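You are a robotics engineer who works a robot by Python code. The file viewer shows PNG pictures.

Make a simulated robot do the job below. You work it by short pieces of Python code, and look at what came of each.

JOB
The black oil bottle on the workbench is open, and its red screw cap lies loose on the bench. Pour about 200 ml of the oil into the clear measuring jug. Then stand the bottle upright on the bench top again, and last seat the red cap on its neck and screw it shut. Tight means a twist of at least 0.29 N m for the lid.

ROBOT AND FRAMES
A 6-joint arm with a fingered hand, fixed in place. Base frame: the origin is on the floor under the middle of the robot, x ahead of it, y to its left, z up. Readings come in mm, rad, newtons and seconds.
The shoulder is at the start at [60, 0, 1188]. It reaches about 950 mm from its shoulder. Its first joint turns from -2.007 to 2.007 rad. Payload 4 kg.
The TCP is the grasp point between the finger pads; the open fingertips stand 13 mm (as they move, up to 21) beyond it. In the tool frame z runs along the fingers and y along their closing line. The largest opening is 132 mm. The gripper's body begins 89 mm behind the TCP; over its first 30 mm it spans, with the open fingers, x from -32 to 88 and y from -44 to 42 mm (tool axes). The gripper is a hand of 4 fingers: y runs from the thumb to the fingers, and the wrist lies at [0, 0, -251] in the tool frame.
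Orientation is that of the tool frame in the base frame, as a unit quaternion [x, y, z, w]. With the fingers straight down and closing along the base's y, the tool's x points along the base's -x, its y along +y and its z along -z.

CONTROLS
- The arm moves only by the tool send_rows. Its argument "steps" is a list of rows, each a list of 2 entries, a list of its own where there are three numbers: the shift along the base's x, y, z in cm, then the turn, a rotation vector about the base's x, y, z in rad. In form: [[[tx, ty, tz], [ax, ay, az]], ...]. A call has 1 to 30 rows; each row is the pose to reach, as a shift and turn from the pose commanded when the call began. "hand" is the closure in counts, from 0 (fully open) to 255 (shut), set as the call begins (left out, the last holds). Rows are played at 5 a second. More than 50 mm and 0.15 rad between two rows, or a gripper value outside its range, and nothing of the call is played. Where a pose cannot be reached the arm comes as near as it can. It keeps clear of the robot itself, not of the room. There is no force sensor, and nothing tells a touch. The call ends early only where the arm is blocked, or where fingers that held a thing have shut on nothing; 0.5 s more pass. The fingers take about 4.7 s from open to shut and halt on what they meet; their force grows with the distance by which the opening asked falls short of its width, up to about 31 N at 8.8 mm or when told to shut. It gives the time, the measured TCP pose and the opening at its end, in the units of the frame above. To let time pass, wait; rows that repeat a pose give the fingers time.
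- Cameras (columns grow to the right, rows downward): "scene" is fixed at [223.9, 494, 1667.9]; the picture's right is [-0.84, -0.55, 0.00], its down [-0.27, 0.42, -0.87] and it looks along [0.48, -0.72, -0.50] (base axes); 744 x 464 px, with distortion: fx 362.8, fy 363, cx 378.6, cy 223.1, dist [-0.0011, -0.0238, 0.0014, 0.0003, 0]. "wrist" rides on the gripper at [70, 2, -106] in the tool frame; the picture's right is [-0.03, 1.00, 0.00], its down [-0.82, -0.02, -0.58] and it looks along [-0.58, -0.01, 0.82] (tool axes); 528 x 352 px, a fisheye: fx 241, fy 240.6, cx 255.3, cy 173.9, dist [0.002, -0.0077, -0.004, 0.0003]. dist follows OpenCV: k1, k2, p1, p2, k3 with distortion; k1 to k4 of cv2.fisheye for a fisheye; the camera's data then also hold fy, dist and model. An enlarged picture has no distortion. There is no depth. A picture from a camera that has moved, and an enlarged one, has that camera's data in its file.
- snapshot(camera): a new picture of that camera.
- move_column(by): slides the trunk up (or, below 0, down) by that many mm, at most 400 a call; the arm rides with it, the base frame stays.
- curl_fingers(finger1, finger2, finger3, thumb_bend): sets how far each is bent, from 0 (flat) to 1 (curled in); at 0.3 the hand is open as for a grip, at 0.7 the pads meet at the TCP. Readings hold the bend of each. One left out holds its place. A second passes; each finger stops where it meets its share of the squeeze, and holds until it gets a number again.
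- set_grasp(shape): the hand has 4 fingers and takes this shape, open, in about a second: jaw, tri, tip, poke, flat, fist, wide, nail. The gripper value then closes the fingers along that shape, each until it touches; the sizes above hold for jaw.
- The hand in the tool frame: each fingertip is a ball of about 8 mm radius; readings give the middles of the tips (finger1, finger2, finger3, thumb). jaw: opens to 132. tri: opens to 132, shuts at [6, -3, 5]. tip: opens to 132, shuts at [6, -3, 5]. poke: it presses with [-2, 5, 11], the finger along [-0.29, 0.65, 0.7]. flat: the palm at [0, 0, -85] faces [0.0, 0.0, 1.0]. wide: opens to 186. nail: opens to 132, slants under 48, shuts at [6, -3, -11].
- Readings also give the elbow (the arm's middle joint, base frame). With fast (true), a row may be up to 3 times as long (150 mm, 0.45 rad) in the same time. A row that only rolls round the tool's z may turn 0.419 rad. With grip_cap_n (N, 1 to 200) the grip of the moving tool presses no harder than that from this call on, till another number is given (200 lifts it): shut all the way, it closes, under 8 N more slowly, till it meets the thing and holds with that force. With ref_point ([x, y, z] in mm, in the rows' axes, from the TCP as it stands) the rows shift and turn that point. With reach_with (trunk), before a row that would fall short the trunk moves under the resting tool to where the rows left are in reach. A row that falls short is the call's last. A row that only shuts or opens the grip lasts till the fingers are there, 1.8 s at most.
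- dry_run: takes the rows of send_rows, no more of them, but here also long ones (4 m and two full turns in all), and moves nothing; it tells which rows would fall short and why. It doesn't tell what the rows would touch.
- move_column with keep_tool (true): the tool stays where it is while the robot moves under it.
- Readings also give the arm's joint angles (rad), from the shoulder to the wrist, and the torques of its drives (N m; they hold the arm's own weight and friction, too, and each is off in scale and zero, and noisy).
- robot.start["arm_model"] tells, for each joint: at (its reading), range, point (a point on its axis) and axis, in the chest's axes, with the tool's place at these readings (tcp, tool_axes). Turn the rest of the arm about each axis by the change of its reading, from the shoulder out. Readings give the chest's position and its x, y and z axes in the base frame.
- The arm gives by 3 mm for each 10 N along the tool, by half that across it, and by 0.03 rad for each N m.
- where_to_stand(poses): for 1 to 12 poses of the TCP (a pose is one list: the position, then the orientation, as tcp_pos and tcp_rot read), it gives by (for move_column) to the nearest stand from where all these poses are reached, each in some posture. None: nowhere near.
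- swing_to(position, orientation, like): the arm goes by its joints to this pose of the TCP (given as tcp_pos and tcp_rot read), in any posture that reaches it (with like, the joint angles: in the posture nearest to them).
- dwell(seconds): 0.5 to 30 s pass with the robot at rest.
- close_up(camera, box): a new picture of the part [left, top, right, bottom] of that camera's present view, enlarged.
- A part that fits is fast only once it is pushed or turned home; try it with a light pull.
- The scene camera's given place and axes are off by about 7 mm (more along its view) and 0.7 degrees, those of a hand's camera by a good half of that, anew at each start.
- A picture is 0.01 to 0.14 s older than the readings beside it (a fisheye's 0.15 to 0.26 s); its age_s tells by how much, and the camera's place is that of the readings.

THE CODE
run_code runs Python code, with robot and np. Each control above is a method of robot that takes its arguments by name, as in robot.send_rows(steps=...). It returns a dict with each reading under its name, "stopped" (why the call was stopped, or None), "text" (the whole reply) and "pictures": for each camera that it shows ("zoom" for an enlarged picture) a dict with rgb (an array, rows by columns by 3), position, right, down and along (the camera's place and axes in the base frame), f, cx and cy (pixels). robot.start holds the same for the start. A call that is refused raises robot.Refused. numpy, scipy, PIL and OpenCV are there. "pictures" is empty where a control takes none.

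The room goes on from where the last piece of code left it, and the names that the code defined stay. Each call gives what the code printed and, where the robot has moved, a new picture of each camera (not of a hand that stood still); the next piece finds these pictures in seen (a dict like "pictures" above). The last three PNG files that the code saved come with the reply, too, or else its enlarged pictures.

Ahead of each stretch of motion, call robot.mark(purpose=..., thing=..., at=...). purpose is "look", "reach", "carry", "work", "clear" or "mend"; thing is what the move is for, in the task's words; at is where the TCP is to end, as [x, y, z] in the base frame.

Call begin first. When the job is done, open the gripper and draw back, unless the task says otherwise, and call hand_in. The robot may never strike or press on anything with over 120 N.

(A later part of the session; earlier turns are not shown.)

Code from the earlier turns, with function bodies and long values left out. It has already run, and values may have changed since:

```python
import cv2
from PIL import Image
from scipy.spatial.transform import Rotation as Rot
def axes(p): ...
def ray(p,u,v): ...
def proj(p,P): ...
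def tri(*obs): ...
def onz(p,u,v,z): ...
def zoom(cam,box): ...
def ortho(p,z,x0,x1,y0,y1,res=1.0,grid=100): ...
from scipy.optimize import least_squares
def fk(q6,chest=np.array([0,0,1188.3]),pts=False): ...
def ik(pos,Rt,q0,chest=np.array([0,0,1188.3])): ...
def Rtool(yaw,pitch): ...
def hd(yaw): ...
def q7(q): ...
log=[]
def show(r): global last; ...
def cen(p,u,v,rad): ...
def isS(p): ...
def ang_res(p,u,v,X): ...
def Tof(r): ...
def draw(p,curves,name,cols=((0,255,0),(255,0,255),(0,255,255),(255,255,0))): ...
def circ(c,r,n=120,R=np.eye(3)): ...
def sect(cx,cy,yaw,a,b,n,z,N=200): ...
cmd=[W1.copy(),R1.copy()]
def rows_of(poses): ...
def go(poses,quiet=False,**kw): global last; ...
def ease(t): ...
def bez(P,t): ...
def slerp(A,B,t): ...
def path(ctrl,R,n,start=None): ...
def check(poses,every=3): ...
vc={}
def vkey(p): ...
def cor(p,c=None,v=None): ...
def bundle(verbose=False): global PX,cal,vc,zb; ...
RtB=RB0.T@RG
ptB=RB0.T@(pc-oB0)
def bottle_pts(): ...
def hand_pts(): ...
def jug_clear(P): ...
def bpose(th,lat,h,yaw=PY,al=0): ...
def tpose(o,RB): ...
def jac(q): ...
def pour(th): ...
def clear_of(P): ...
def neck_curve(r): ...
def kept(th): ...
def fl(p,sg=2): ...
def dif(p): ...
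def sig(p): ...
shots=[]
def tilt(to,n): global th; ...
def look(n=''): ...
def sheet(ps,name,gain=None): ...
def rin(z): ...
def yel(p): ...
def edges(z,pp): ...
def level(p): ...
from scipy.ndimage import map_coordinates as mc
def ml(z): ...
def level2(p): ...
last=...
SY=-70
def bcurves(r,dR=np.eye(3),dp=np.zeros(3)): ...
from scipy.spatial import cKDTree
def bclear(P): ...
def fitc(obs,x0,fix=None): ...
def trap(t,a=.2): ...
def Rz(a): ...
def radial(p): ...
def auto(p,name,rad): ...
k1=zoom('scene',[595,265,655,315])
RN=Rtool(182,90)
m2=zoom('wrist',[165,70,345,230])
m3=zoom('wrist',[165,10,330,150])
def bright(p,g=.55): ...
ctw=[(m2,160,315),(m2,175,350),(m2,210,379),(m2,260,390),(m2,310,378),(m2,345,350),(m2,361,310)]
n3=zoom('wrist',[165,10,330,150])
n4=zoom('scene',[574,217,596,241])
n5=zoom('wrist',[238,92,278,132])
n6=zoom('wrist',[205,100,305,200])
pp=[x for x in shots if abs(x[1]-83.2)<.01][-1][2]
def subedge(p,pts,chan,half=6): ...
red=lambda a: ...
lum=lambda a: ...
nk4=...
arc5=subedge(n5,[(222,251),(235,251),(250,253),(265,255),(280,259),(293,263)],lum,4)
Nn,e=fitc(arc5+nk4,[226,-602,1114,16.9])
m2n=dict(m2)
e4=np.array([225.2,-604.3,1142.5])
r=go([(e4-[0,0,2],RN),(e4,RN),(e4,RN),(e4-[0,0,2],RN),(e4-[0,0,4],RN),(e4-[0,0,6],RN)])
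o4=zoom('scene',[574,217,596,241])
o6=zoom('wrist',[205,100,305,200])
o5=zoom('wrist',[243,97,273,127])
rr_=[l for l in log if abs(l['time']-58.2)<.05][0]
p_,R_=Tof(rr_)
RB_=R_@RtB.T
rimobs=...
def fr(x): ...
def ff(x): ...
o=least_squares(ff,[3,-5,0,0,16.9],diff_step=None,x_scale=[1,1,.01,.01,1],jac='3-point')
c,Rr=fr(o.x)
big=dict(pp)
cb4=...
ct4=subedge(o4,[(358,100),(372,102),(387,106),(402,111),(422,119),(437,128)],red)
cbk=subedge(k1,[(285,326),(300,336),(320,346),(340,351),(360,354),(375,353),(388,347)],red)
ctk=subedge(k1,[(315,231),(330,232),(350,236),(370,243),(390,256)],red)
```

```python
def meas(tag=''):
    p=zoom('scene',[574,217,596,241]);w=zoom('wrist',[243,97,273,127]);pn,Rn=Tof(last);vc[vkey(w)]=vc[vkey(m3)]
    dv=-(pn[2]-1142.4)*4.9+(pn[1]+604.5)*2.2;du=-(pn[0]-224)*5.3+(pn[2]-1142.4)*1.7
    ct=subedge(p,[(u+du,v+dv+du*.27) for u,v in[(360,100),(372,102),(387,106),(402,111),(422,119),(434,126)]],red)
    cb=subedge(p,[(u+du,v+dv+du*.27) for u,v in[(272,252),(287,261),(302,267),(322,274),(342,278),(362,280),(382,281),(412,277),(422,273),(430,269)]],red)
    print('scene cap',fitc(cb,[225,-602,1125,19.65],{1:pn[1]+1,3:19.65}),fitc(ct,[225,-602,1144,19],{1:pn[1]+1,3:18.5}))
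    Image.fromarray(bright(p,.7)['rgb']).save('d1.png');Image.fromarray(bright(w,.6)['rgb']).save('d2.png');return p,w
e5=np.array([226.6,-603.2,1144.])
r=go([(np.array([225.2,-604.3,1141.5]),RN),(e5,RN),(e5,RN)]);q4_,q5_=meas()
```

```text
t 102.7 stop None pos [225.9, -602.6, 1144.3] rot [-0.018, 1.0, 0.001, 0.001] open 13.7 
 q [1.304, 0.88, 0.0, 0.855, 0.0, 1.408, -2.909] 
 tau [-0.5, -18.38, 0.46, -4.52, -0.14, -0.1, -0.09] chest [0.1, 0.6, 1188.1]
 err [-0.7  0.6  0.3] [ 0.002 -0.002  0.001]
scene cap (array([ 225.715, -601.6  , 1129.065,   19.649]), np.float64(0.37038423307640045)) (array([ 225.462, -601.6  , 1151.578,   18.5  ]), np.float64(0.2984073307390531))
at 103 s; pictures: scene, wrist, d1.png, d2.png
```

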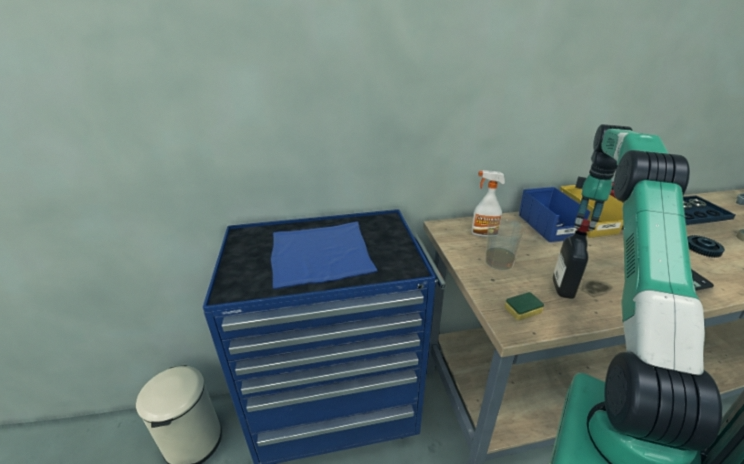

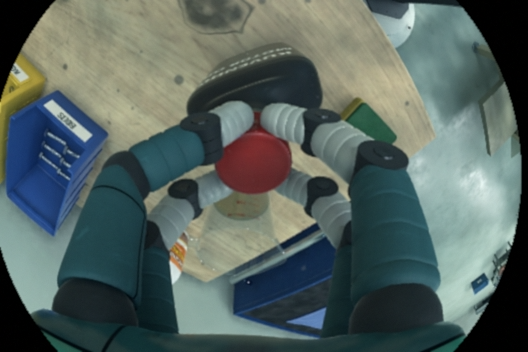

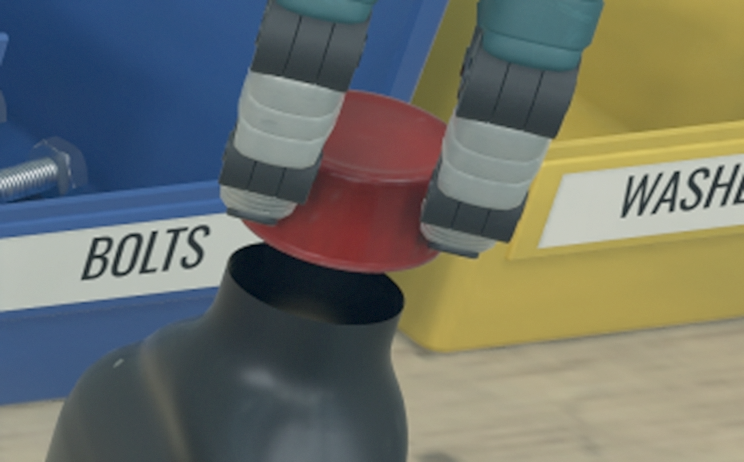

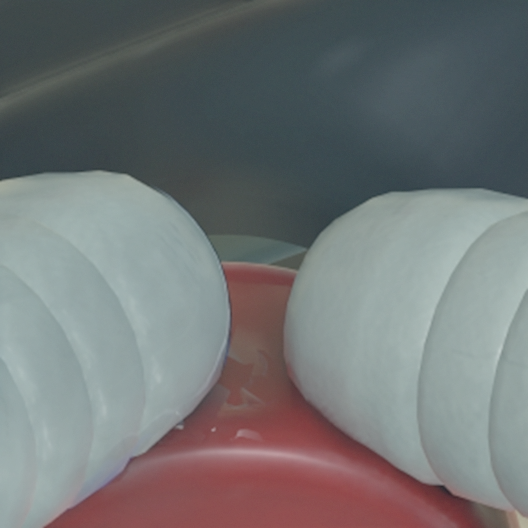

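```python
pn,Rn=Tof(last)
def arcs(w,nk,cb,zc):
    us=np.arange(nk[0][0]+6,nk[-1][0]-6,4.);a=subedge(w,list(zip(us,np.interp(us,*np.array(nk).T))),lambda a:a[...,1],5)
    us=np.arange(cb[0][0]+6,cb[-1][0]-6,4.);b=subedge(w,list(zip(us,np.interp(us,*np.array(cb).T))),lambda a:a[...,0],5)
    return fitc(a,[226,-602,1114,16.9],{2:1113.8,3:16.85})[0],fitc(b,[226,-602,zc,19.65],{2:zc,3:19.65})[0]
print('now',arcs(q5_,[(209,235),(235,235),(260,237),(285,242),(308,249)],[(223,262),(250,262.5),(275,265),(298,270)],1130.3))
vc[vkey(o5)]=vc[vkey(m3)]
print('try2',arcs(o5,[(215,249),(245,249),(275,252),(303,258)],[(223,262),(250,263),(275,266),(298,271)],1128.4))
print('try1',arcs(n5,[(216,251),(245,252),(275,258),(300,266)],[(222,265),(250,266),(275,269),(297,274)],1127.5))
q6_=zoom('wrist',[205,100,305,200]);q3_=zoom('wrist',[165,10,330,150])
top=fitc([(q6_,u,v) for u,v in[(57,345),(68,395),(110,450),(170,485),(255,498),(340,483),(400,447),(440,395),(454,340)]],[226,-602,1150,19],{3:18.97});print(top)
draw(bright(q6_),[circ(top[0][:3],18.97,200),circ(top[0][:3]-[0,0,18.8],19.65,200)],'d1.png')
cv=[sect(*top[0][:2],SY,59,29.5,4,zb+140)];draw(bright(q3_),cv,'d2.png')
```

```text
now (array([ 228.073, -600.277, 1113.8  ,   16.85 ]), array([ 226.524, -600.38 , 1130.3  ,   19.65 ]))
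try2 (array([ 228.099, -602.169, 1113.8  ,   16.85 ]), array([ 226.244, -603.023, 1128.4  ,   19.65 ]))
try1 (array([ 227.528, -601.83 , 1113.8  ,   16.85 ]), array([ 225.868, -601.112, 1127.5  ,   19.65 ]))
(array([ 225.587, -600.359, 1153.401,   18.97 ]), np.float64(0.21878285528761054))
at 103 s; pictures: d1.png, d2.png
```

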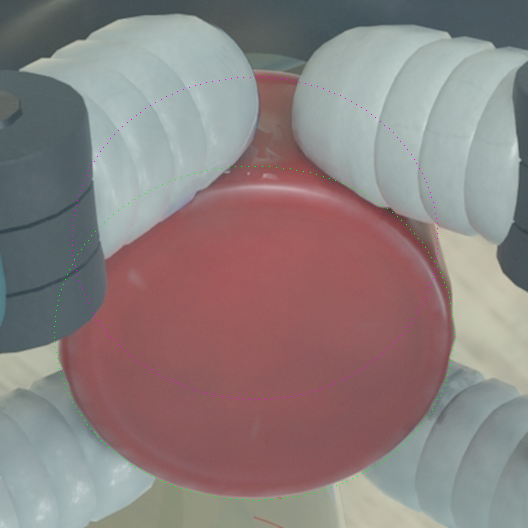

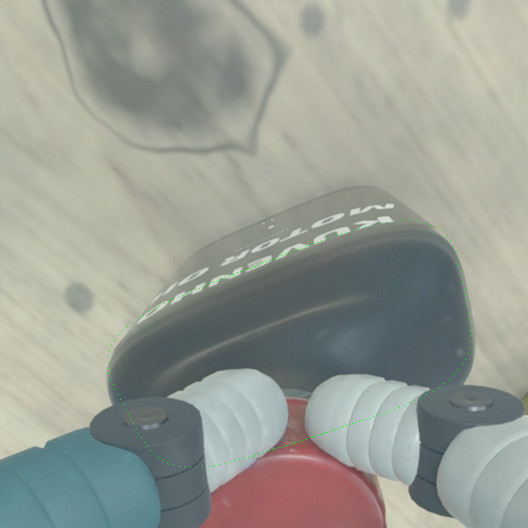

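```python
e6=np.array([226.9,-602.9,1137.])
r=go([(e6+[0,0,z],RN) for z in(5.5,4,2.5,1,0)]);print(r['fingertips']);u4,u5=meas()
```

```text
t 103.8 stop None pos [227.0, -602.6, 1139.6] rot [-0.017, 1.0, -0.001, -0.002] open 13.6 
 q [1.3, 0.874, 0.0, 0.881, -0.002, 1.384, -2.906] 
 tau [-0.18, -15.97, 0.44, -3.51, -0.05, -0.1, -0.13] chest [0.0, 0.9, 1188.3]
 err [0.1 0.3 2.6] [-0.002  0.004 -0.001]
[[18.6, 12.9, 3.9], [-18.5, 19.3, 4.0], [-18.2, -17.1, 3.0], [19.8, -5.8, 1.8]]
scene cap (array([ 227.32 , -601.6  , 1124.507,   19.65 ]), np.float64(0.47482315155329147)) (array([ 228.135, -601.6  , 1146.938,   18.5  ]), np.float64(0.11214065742309387))
at 104 s; pictures: scene, wrist, d1.png, d2.png
```

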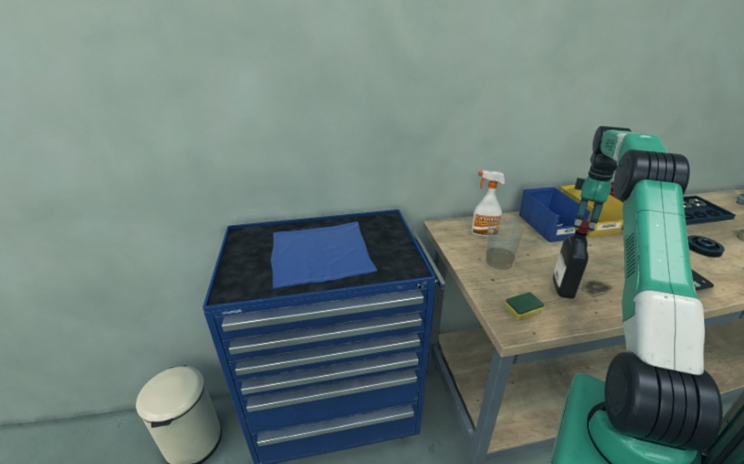

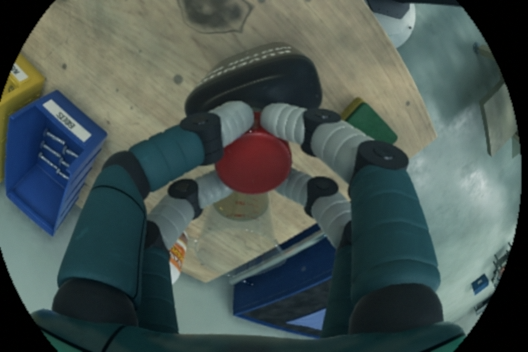

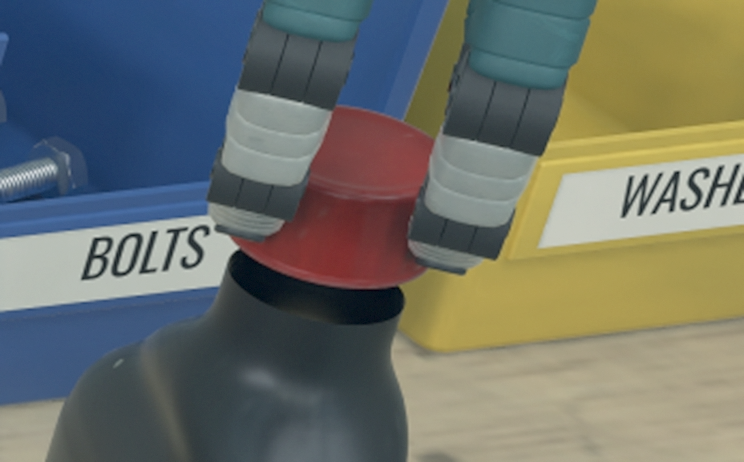

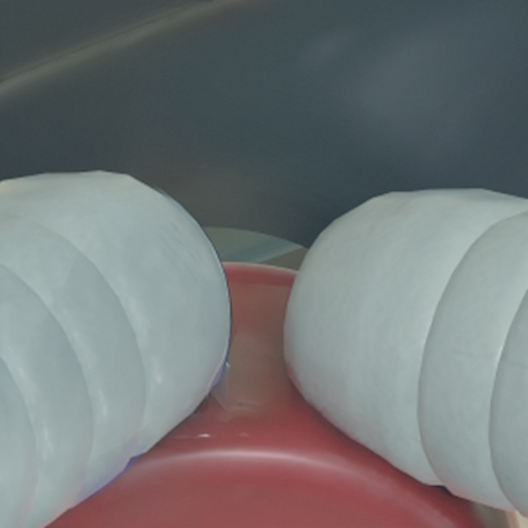

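```python
print('before',arcs(u5,[(204,227),(235,229),(260,233),(285,240),(308,249)],[(223,262),(250,262.5),(275,265),(298,270)],1125.7))
e7=np.array([225.0,-603.6,1140.])
r=go([(e6+[0,0,2.5],RN)]+[(e6+[0,0,3]+(e7-e6-[0,0,3])*t,RN) for t in(.25,.5,.75,1,1)]);print(r['fingertips']);u4,u5=meas()
```

```text
before (array([ 227.394, -601.995, 1113.8  ,   16.85 ]), array([ 228.076, -600.883, 1125.7  ,   19.65 ]))
t 105.0 stop None pos [225.9, -604.5, 1140.9] rot [-0.018, 1.0, 0.001, 0.0] open 13.6 
 q [1.304, 0.881, 0.0, 0.862, 0.0, 1.4, -2.909] 
 tau [0.27, -18.0, 0.29, -4.78, -0.12, -0.06, -0.18] chest [0.1, 0.6, 1188.2]
 err [ 0.9 -0.9  0.9] [0.002 0.    0.001]
[[18.6, 12.9, 3.9], [-18.5, 19.3, 4.0], [-18.2, -17.1, 3.0], [19.8, -5.8, 1.8]]
scene cap (array([ 225.935, -603.5  , 1125.418,   19.649]), np.float64(0.3439761396201213)) (array([ 225.756, -603.5  , 1148.002,   18.5  ]), np.float64(0.3698820564323171))
at 105 s; pictures: scene, wrist, d1.png, d2.png
```

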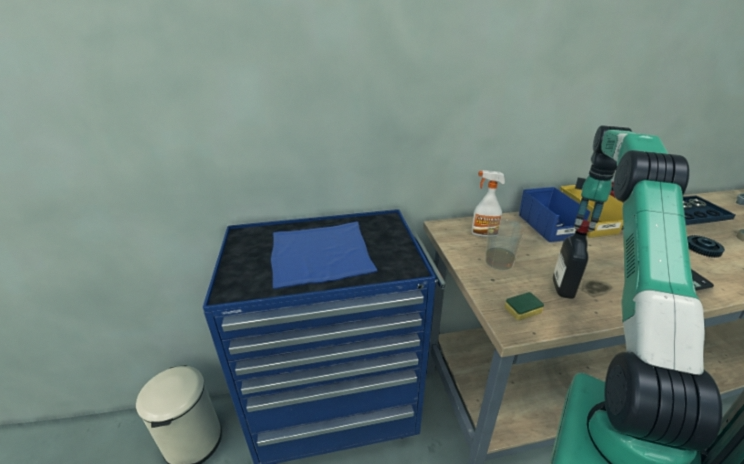

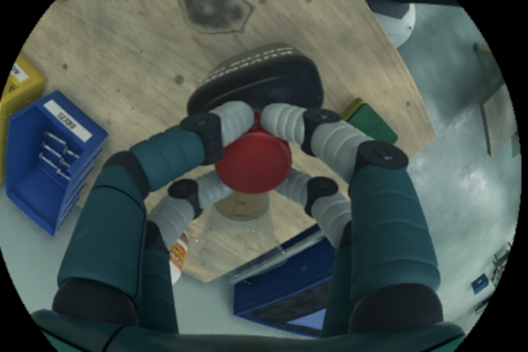

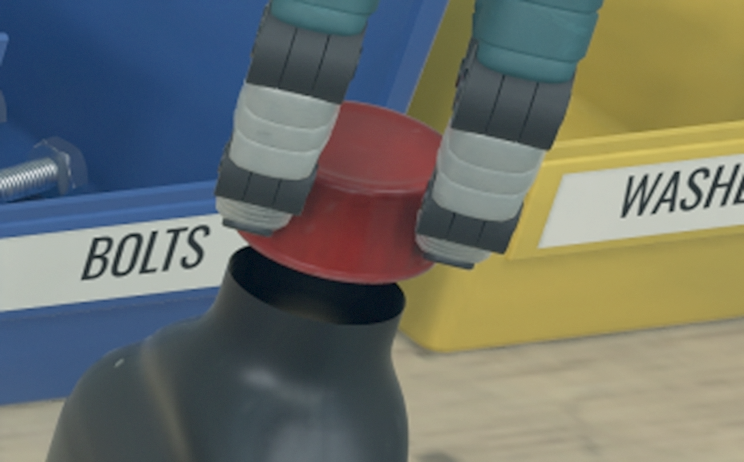

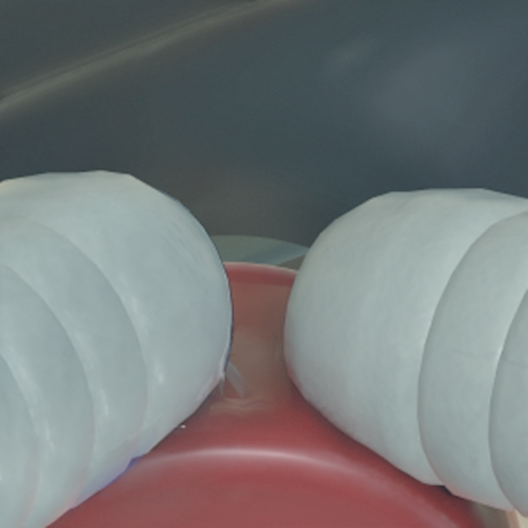

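```python
print('before',arcs(u5,[(210,235),(235,235),(260,237),(285,241),(308,248)],[(223,262),(250,262.5),(275,265),(298,270)],1126.7))
e8=np.array([225.1,-603.5,1133.])
r=go([(e8+[0,0,z],RN) for z in(5,3,1.5,0)]);print(r['fingertips']);u4,u5=meas()
```

```text
before (array([ 226.515, -601.098, 1113.8  ,   16.85 ]), array([ 226.265, -601.554, 1126.7  ,   19.65 ]))
t 106.1 stop None pos [225.1, -602.3, 1134.0] rot [-0.018, 1.0, 0.001, 0.0] open 13.6 
 q [1.304, 0.878, 0.0, 0.895, 0.0, 1.37, -2.909] 
 tau [0.57, -18.53, 0.19, -4.45, -0.15, 0.04, -0.16] chest [-0.2, -0.6, 1188.1]
 err [0.  1.2 1. ] [0.002 0.    0.001]
[[18.6, 12.9, 3.9], [-18.5, 19.3, 4.0], [-18.2, -17.1, 3.0], [19.8, -5.8, 1.8]]
scene cap (array([ 225.293, -601.3  , 1118.213,   19.649]), np.float64(0.4337998799876388)) (array([ 225.831, -601.3  , 1140.654,   18.5  ]), np.float64(0.2841228855180091))
at 106 s; pictures: scene, wrist, d1.png, d2.png
```

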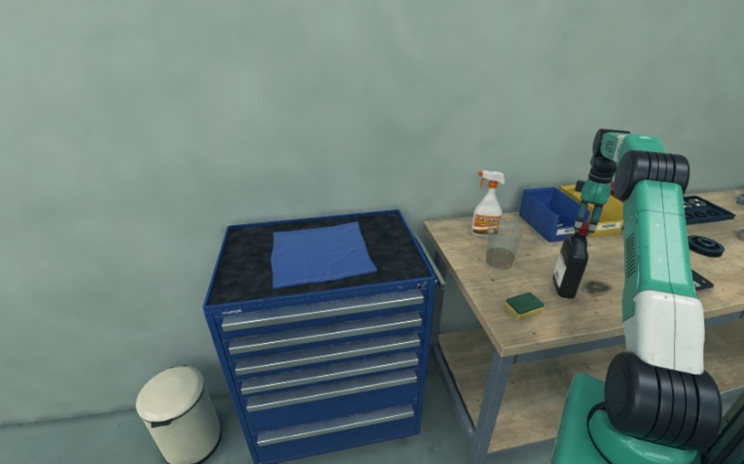

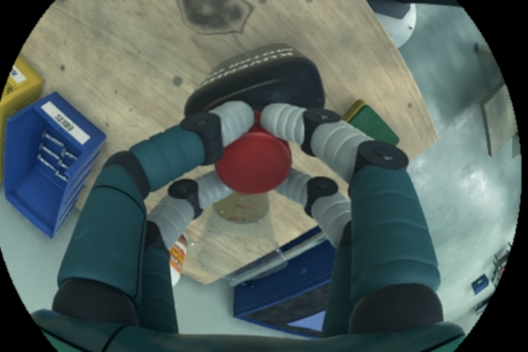

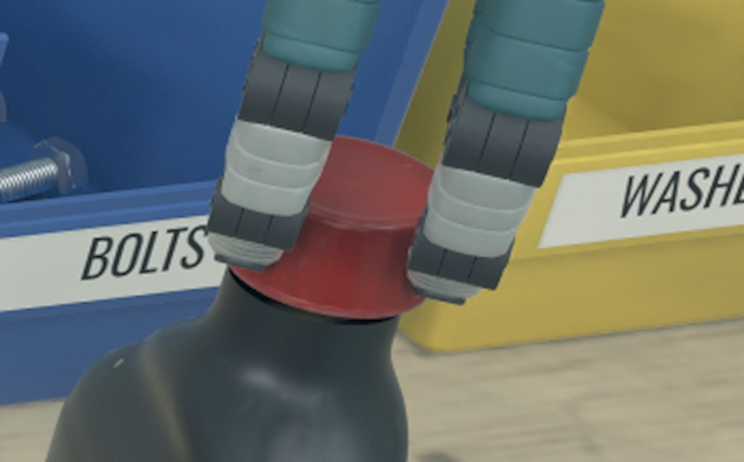

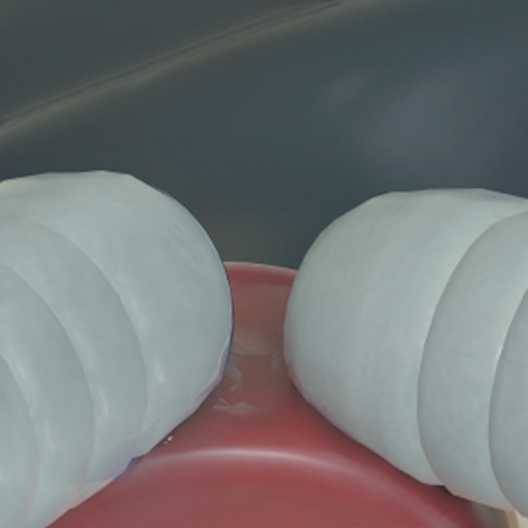

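```python
e9=np.array([225.1,-603.9,1127.])
r=go([(e9+[0,0,z],RN) for z in(4,2,0)]);print(r['fingertips']);u4,u5=meas()
w0=zoom('scene',[548,212,608,302])
Image.fromarray(w0['rgb']).save('d2.png')
```

```text
t 107.1 stop None pos [224.5, -604.4, 1126.8] rot [-0.018, 1.0, 0.001, 0.0] open 13.6 
 q [1.304, 0.883, 0.0, 0.904, 0.0, 1.356, -2.909] 
 tau [-0.06, -18.56, 0.32, -4.5, -0.23, -0.11, -0.1] chest [-0.2, -0.4, 1188.1]
 err [-0.6 -0.5 -0.2] [0.002 0.    0.001]
[[18.6, 12.9, 3.9], [-18.5, 19.3, 4.0], [-18.2, -17.1, 3.0], [19.8, -5.8, 1.8]]
scene cap (array([ 226.895, -603.4  , 1109.377,   19.648]), np.float64(3.1522047564487536)) (array([ 214.344, -603.4  , 1148.118,   18.5  ]), np.float64(2.0769974005221243))
at 107 s; pictures: scene, wrist, d1.png, d2.png
```

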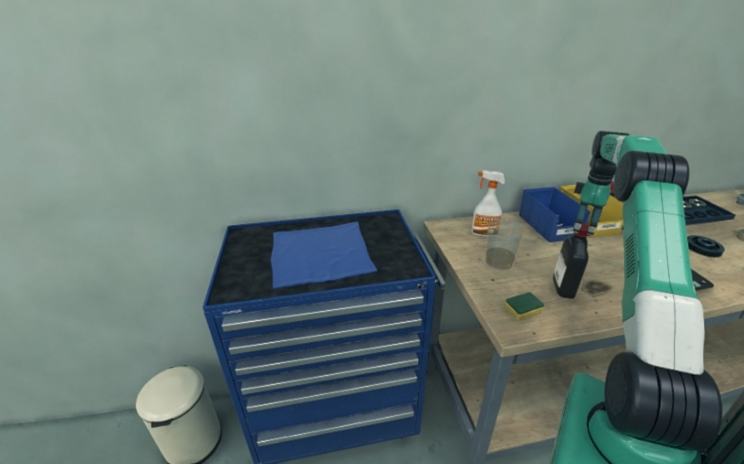

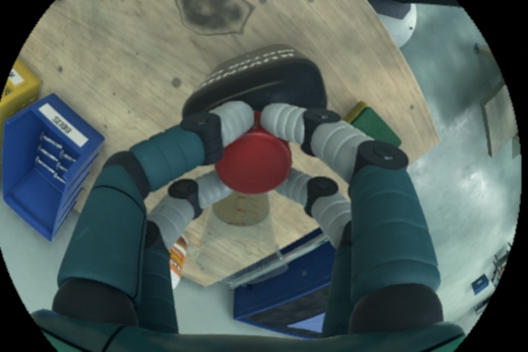

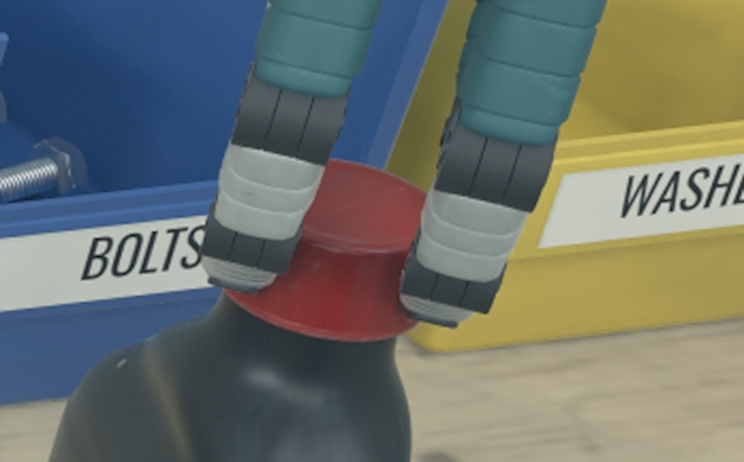

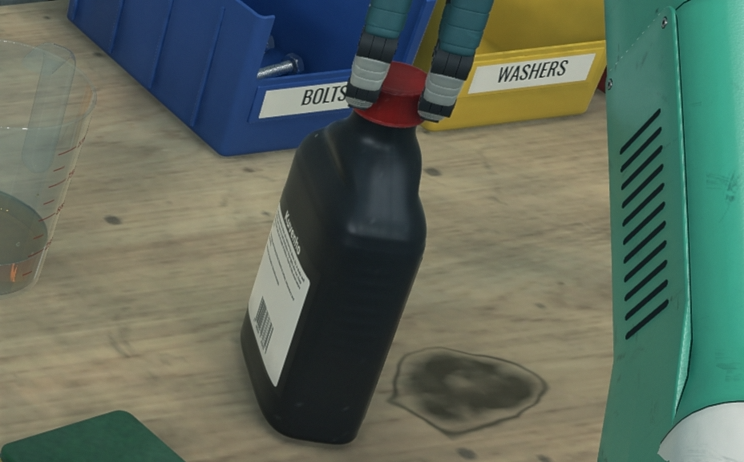

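```python
e9=np.array([225.8,-603.7,1120.])
r=go([(e9+[0,0,z],RN) for z in(4.5,2,0)]);print(r['fingertips'])
def pics():
    p=zoom('scene',[574,217,596,241]);w=zoom('scene',[548,212,608,302])
    Image.fromarray(bright(p,.7)['rgb']).save('d1.png');Image.fromarray(w['rgb']).save('d2.png');return p,w
u4,w1=pics()
```

```text
t 108.0 stop None pos [226.4, -603.5, 1126.0] rot [-0.017, 1.0, 0.002, 0.002] open 13.8 
 q [1.306, 0.888, 0.0, 0.901, 0.005, 1.356, -2.911] 
 tau [0.07, -13.17, 0.35, -2.09, -0.05, -0.01, -0.19] chest [-0.9, 0.3, 1188.8]
 err [0.6 0.2 6. ] [ 0.004 -0.004 -0.001]
[[18.6, 12.9, 3.9], [-18.3, 18.2, 4.4], [-18.2, -17.1, 3.0], [20.3, -5.4, 2.1]]
at 108 s; pictures: scene, wrist, d1.png, d2.png
```

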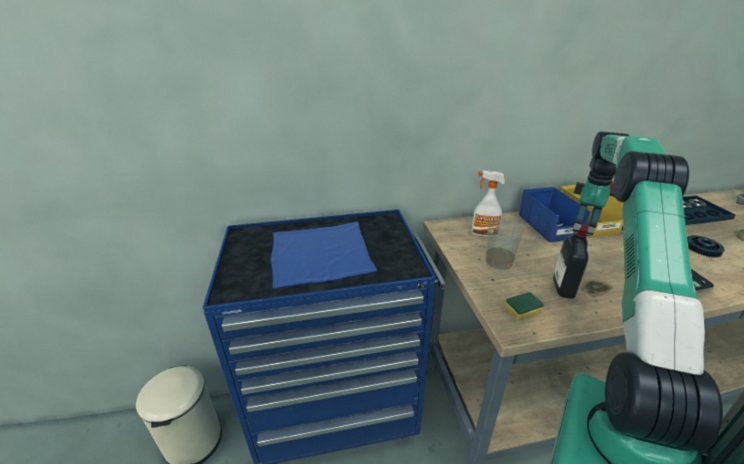

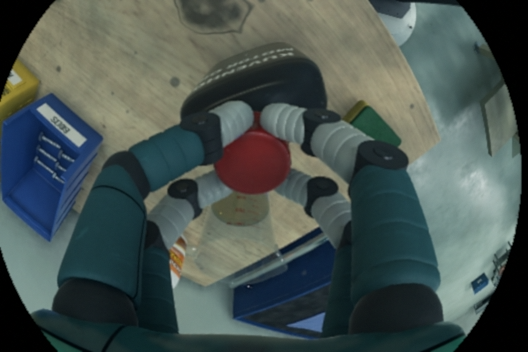

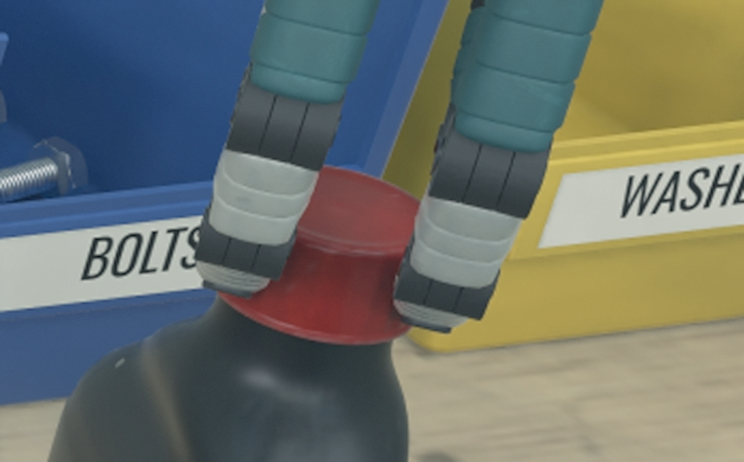

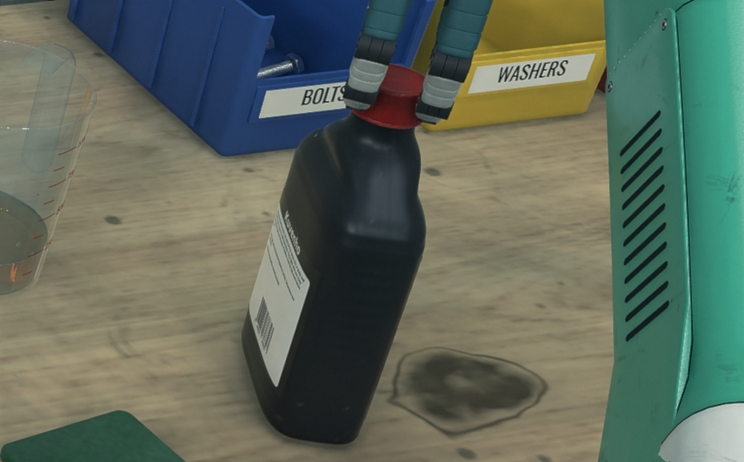

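```python
cT=np.array([-2.3,1.4,0]);AX=np.array([225.4,-603.7,0])+RN@cT;ang=0.;zc_=1120.
def spose(a,z):
    R=Rz(-a)@RN;return np.array([AX[0],AX[1],z])-R@cT,R
def gray(p): return cv2.cvtColor(np.ascontiguousarray(p['rgb']),cv2.COLOR_RGB2GRAY)
FP=np.float32([[278,385],[308,280],[250,312],[280,208]])
def track(p):
    q,st,er=cv2.calcOpticalFlowPyrLK(gray(w1),gray(p),FP,None,winSize=(15,15),maxLevel=2);return (q-FP).round(1).tolist()
def twist(da,z=None,step=.14):
    global ang,zc_
    z=zc_ if z is None else z;n=max(1,int(np.ceil(abs(da)/step)))
    r=go([spose(ang+da*i/n,zc_+(z-zc_)*i/n) for i in range(1,n+1)],quiet=True);ang+=da;zc_=z
    p,R=Tof(r);w=zoom('scene',[548,212,608,302])
    print('ang %.2f'%ang,'z',p[2],'err',p-cmd[0],Rot.from_matrix(R@cmd[1].T).as_rotvec(),'q6',r['joint angles'][6],'tau',r['joint torques'],'\n  ',r['fingertips'],track(w));return r,w
robot.mark(purpose='work',thing='screw the red cap shut',at=[225.4,-603.7,1122.])
r,w=twist(1.1);u4,w=pics()
```

```text
ang 1.10 z 1125.5 err [0.189 0.087 5.5  ] [-0.002 -0.011  0.003] q6 -1.817 tau [-0.6, -12.93, 0.17, -2.32, -0.23, 0.05, -0.09] 
   [[18.6, 12.9, 3.9], [-18.3, 18.2, 4.4], [-18.2, -17.1, 3.0], [20.4, -5.5, 1.9]] [[-3.9000000953674316, -2.0], [-4.400000095367432, -2.4000000953674316], [5.5, -0.4000000059604645], [9.699999809265137, 22.700000762939453]]
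at 110 s; pictures: scene, wrist, d1.png, d2.png
```

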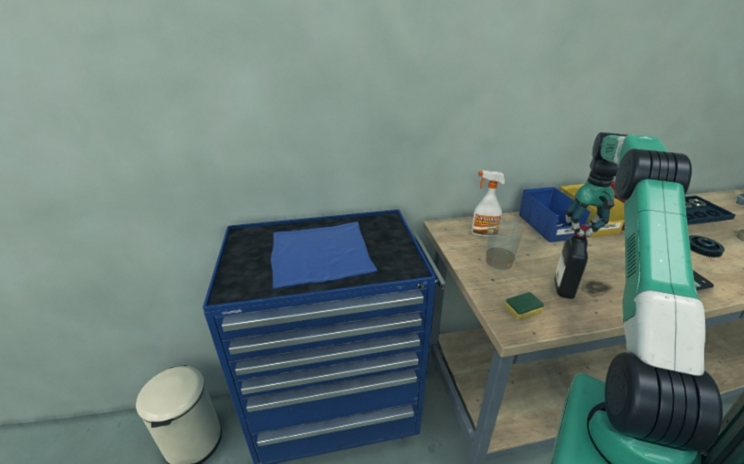

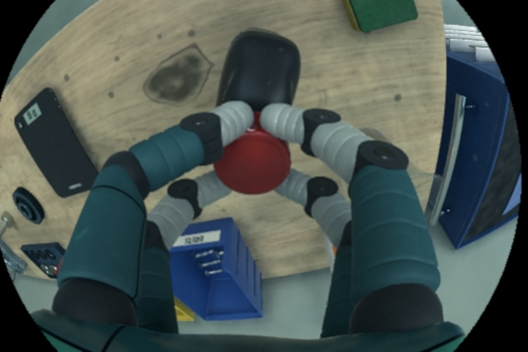

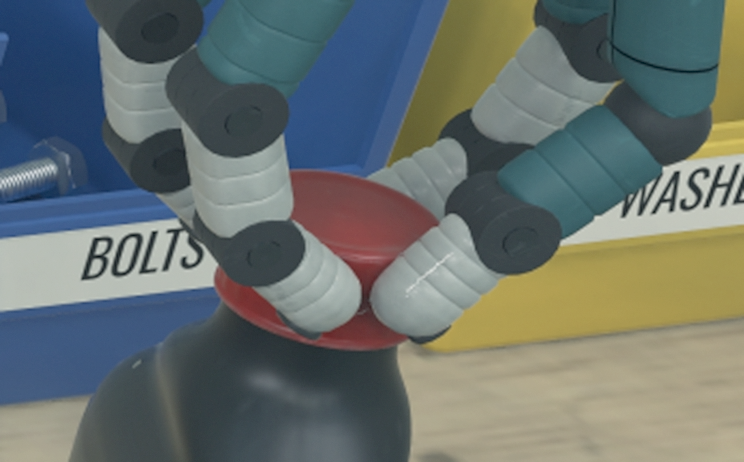

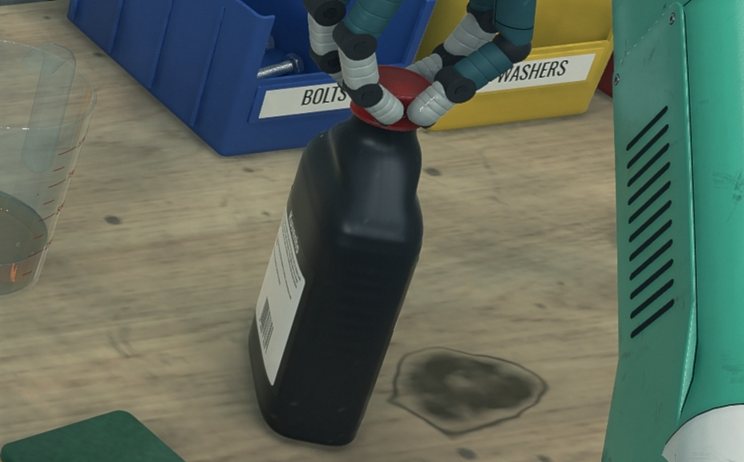

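```python
def byaw_of(w):
    g_=gray(w).astype(np.float32);rgb=w['rgb'].astype(np.float32)
    c=cv2.GaussianBlur(rgb[...,0]-rgb[...,2],(0,0),1);L=[];Rr=[]
    for v in(300,320,340):
        i=np.nonzero(c[v,225:440]<14)[0]+225;L.append(i[0]);Rr.append(i[i<425][-1])
    lab=[int(np.nonzero((g_[v,255:325]>100)&(c[v,255:325]<14))[0][-1]+255) if ((g_[v,255:325]>100)&(c[v,255:325]<14)).any() else None for v in(300,340)]
    return np.mean(L).round(1),np.mean(Rr).round(1),lab
track=byaw_of
print(track(w1),track(w))
r,w=twist(1.1,1116.5);u4,w=pics()
```

```text
(np.float64(246.3), np.float64(399.0), [304, 291]) (np.float64(255.0), np.float64(396.0), [299, 286])
ang 2.20 z 1125.7 err [-1.178  0.031  9.2  ] [-0.011 -0.006  0.002] q6 -0.709 tau [-0.12, -11.57, 0.54, -2.18, -0.21, -0.3, -0.09] 
   [[18.6, 12.9, 3.9], [-18.3, 18.2, 4.4], [-18.2, -17.1, 3.0], [20.4, -5.5, 1.9]] (np.float64(256.0), np.float64(391.7), [293, 281])
at 112 s; pictures: scene, wrist, d1.png, d2.png
```

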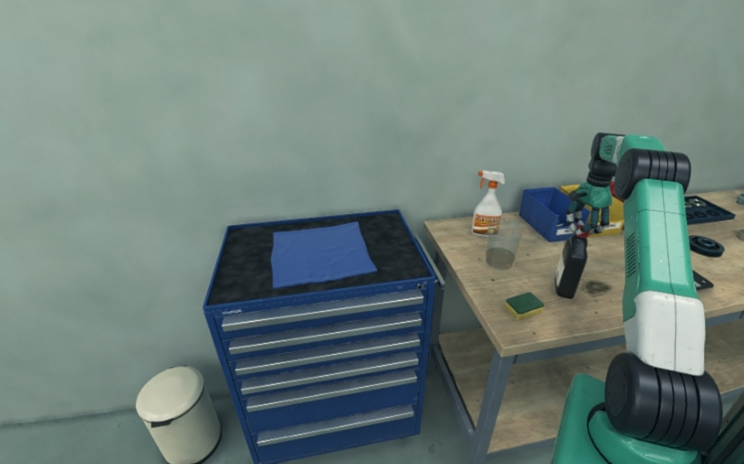

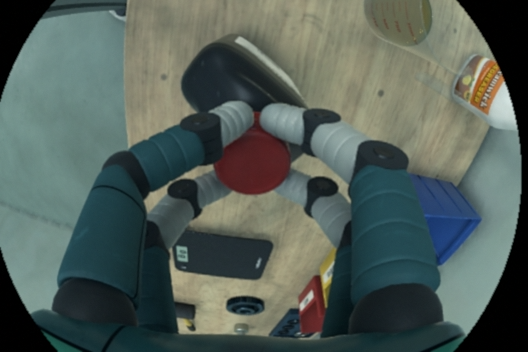

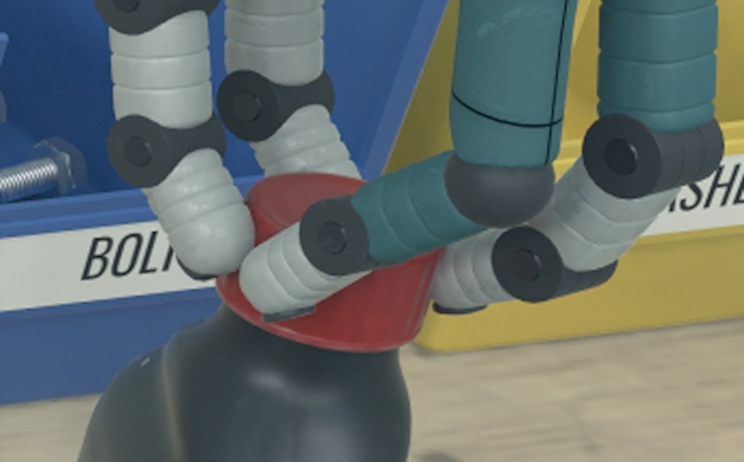

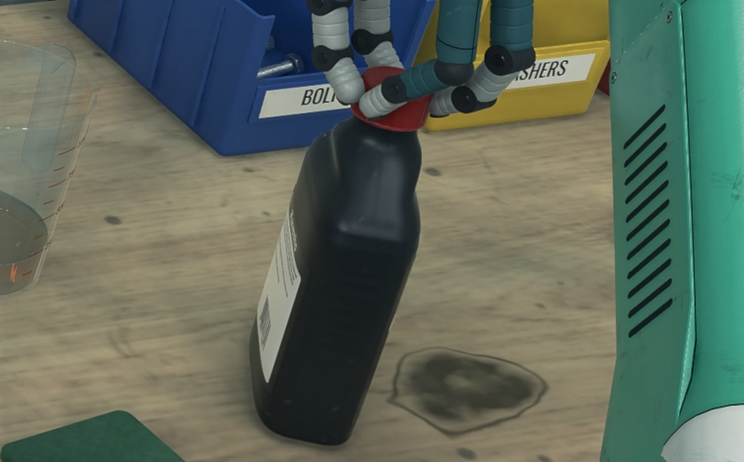

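```python
r,w=twist(1.1,1115.5)
if r['joint torques'][6]<0.03: r,w=twist(1.1,1114.5)
u4,w=pics()
```

```text
ang 3.30 z 1122.0 err [-1.205 -0.185  6.5  ] [-0.016  0.003  0.003] q6 0.401 tau [-0.76, -10.44, 0.43, -1.3, 0.42, 0.14, -0.14] 
   [[18.6, 12.9, 3.9], [-18.3, 18.2, 4.4], [-18.2, -17.1, 3.0], [20.4, -5.5, 1.9]] (np.float64(255.7), np.float64(391.0), [293, 280])
ang 4.40 z 1122.5 err [-1.249 -0.493  8.   ] [-0.005  0.011  0.001] q6 1.503 tau [-0.88, -12.09, 0.35, -2.13, 0.92, -0.25, -0.09] 
   [[18.6, 12.9, 3.9], [-18.3, 18.2, 4.4], [-18.2, -17.1, 3.0], [20.4, -5.5, 1.9]] (np.float64(255.3), np.float64(390.3), [292, 279])
at 116 s; pictures: scene, wrist, d1.png, d2.png
```

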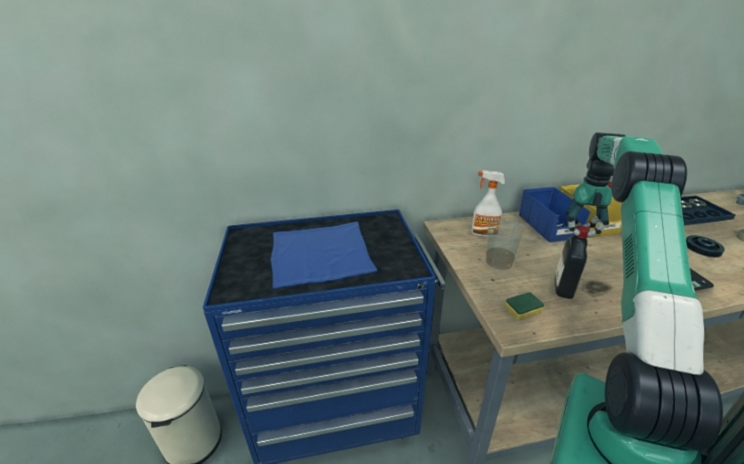

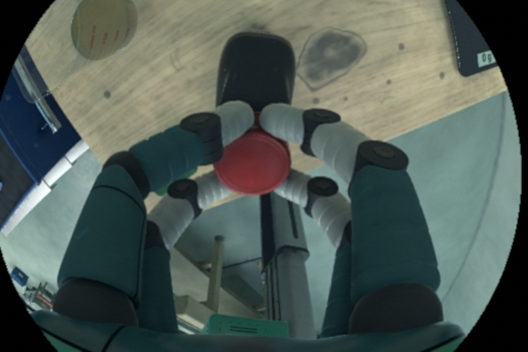

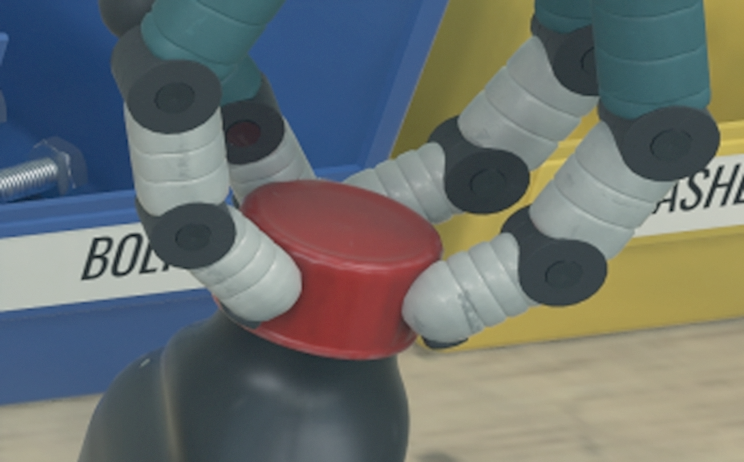

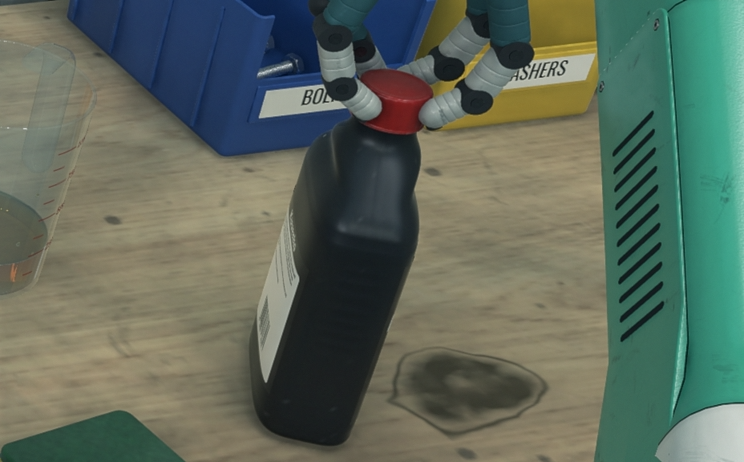

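```python
AX[0]-=1.0
while ang<5.8:
    r,w=twist(min(.29,5.85-ang),max(1109.,zc_-2.5),step=.147)
    k=track(w)
    if r['joint torques'][6]>0.03 or k[1]<387 or r['stopped']: break
u4,w=pics()
```

```text
ang 4.69 z 1122.6 err [-1.279  0.537 10.6  ] [-0.005  0.01   0.008] q6 1.782 tau [0.03, -8.87, 0.45, -0.31, 0.71, -0.42, 0.07] 
   [[18.6, 12.9, 3.9], [-18.6, 18.5, 3.6], [-18.2, -17.1, 3.0], [20.4, -5.5, 1.9]] (np.float64(265.7), np.float64(385.0), [285, 273])
at 117 s; pictures: scene, wrist, d1.png, d2.png
```

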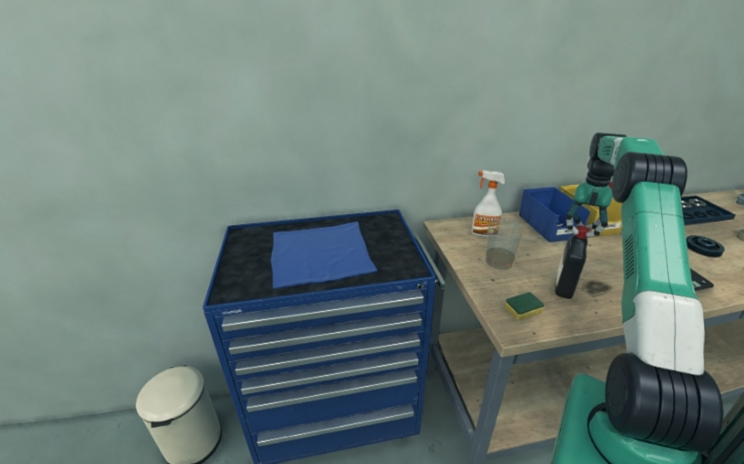

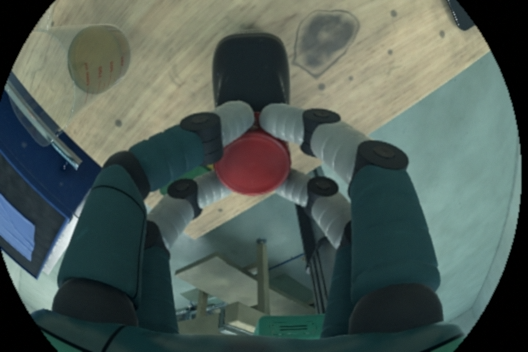

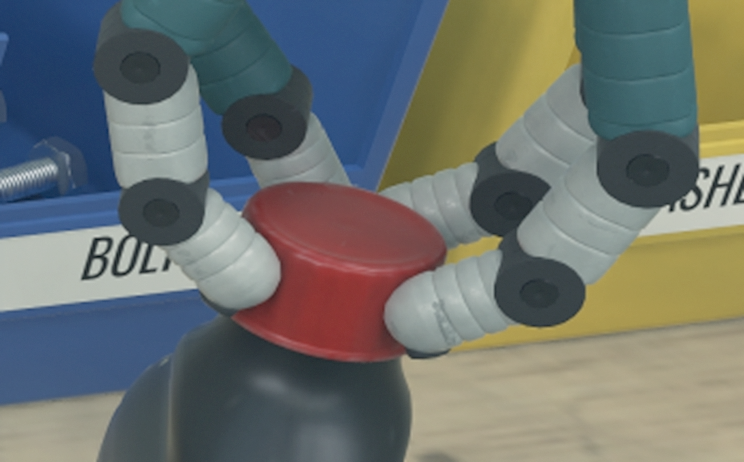

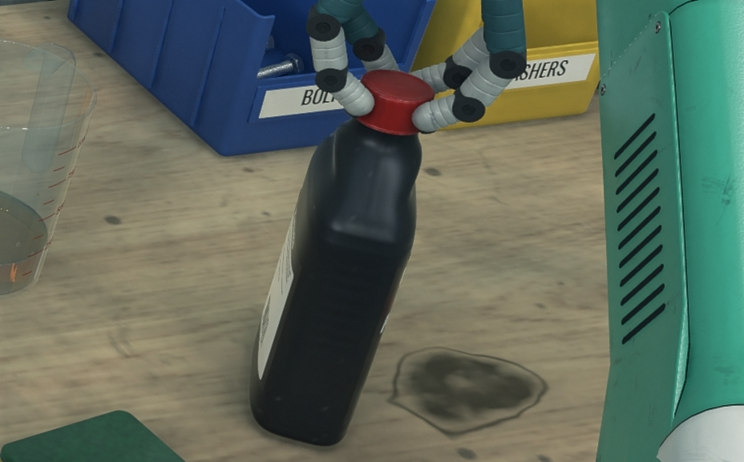

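```python
r=go([spose(ang,z) for z in(1109.5,1107,1104.5,1102.5)]);zc_=1102.5;print(r['fingertips'])
if r['tcp_pos'][2]>1119.5 and not r['stopped']:
    r,w=twist(.12,step=.06)
u4,w=pics()
```

```text
t 117.5 stop None pos [226.4, -603.7, 1122.2] rot [0.729, -0.685, -0.001, 0.006] open 14.5 
 q [1.297, 0.894, 0.0, 0.906, -0.01, 1.337, 1.784] 
 tau [-0.17, -0.88, 0.41, 3.2, 0.59, -0.23, -0.02] chest [-1.2, 2.5, 1187.4]
 err [-1.779  0.737 19.7  ] [-0.007  0.01   0.005]
[[17.8, 11.5, 2.8], [-18.5, 18.5, 4.3], [-18.2, -17.1, 3.0], [20.4, -6.1, 3.0]]
ang 4.81 z 1120.9 err [-2.303 -0.496 18.4  ] [-0.008  0.009  0.01 ] q6 1.897 tau [0.07, -0.84, 0.37, 2.84, 0.59, -0.12, 0.21] 
   [[17.8, 11.5, 2.8], [-18.5, 18.5, 4.3], [-18.2, -17.1, 3.0], [20.4, -6.1, 3.0]] (np.float64(267.0), np.float64(383.3), [283, 270])
at 118 s; pictures: scene, wrist, d1.png, d2.png
```

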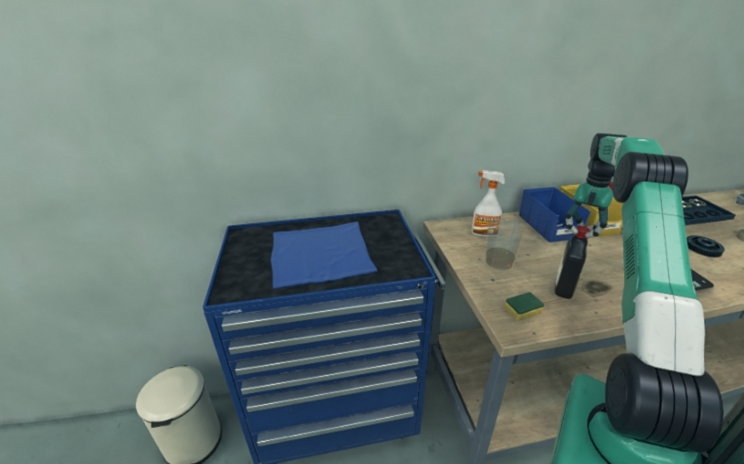

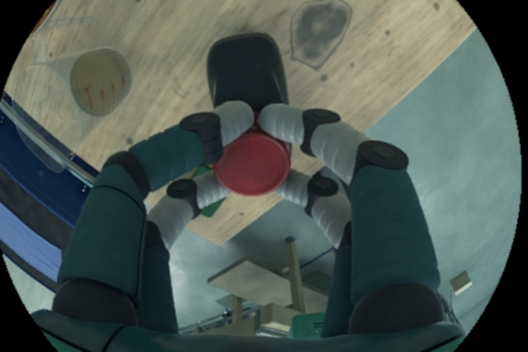

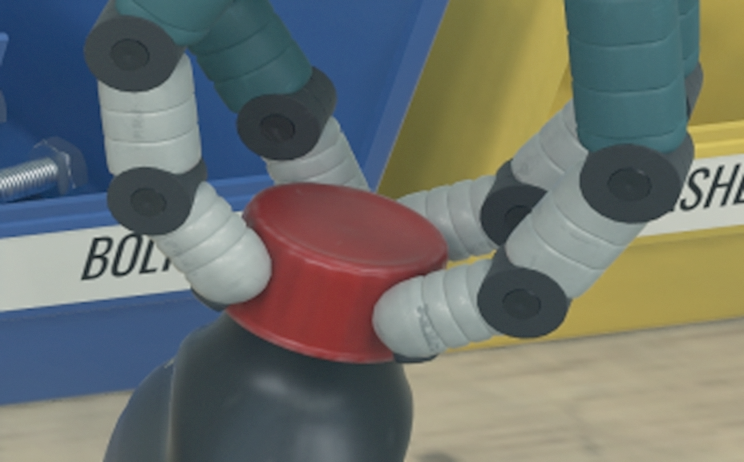

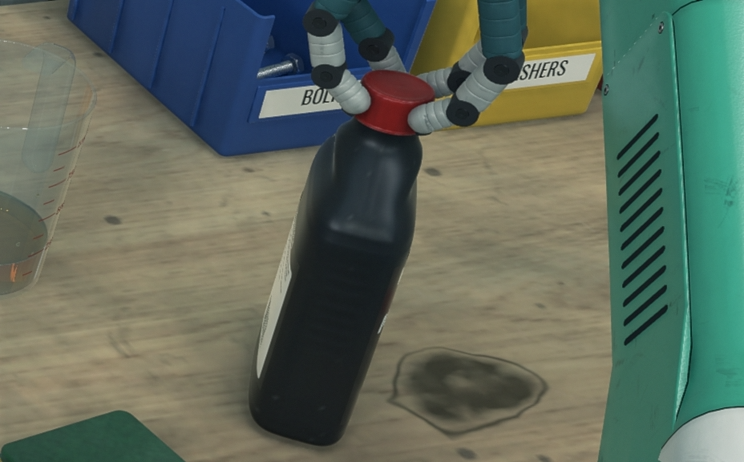

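```python
wa_=zoom('wrist',[190,15,310,200])
AX[0]-=.5
r=go([spose(ang,z) for z in(1100,1097.5,1095)]);zc_=1095.;print(r['fingertips'])
if r['tcp_pos'][2]>1118.5 and not r['stopped']:
    r,w=twist(.14,step=.05)
u4,w=pics()
wb_=zoom('wrist',[190,15,310,200])
Image.fromarray(np.hstack([bright(wa_,.7)['rgb'],bright(wb_,.7)['rgb']])).save('d3.png')
print('free tau6',np.mean([l['joint torques'][6] for l in log if 89<l['time']<108.5]),np.std([l['joint torques'][6] for l in log if 89<l['time']<108.5]))
```

```text
t 119.0 stop None pos [225.3, -605.1, 1120.5] rot [-0.688, 0.725, -0.003, -0.006] open 14.9 
 q [1.299, 0.895, 0.0, 0.908, -0.01, 1.332, 1.899] 
 tau [-0.21, 5.49, 0.23, 5.71, 0.48, -0.4, 0.19] chest [-2.0, 4.5, 1188.7]
 err [-2.103 -0.496 25.5  ] [-0.013  0.005  0.01 ]
[[17.8, 11.5, 2.8], [-18.5, 18.5, 4.3], [-18.1, -18.2, 3.3], [20.4, -6.1, 3.0]]
ang 4.95 z 1120.6 err [-1.358  0.255 25.6  ] [-0.014  0.004  0.021] q6 2.026 tau [-0.14, 5.06, 0.38, 5.73, 0.69, -0.47, 0.38] 
   [[17.8, 11.5, 2.8], [-18.5, 18.5, 4.3], [-18.1, -18.2, 3.3], [20.4, -6.1, 3.0]] (np.float64(269.3), np.float64(382.7), [283, 270])
free tau6 -0.14692307692307693 0.030730745162212584
at 120 s; pictures: scene, wrist, d1.png, d2.png, d3.png
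```

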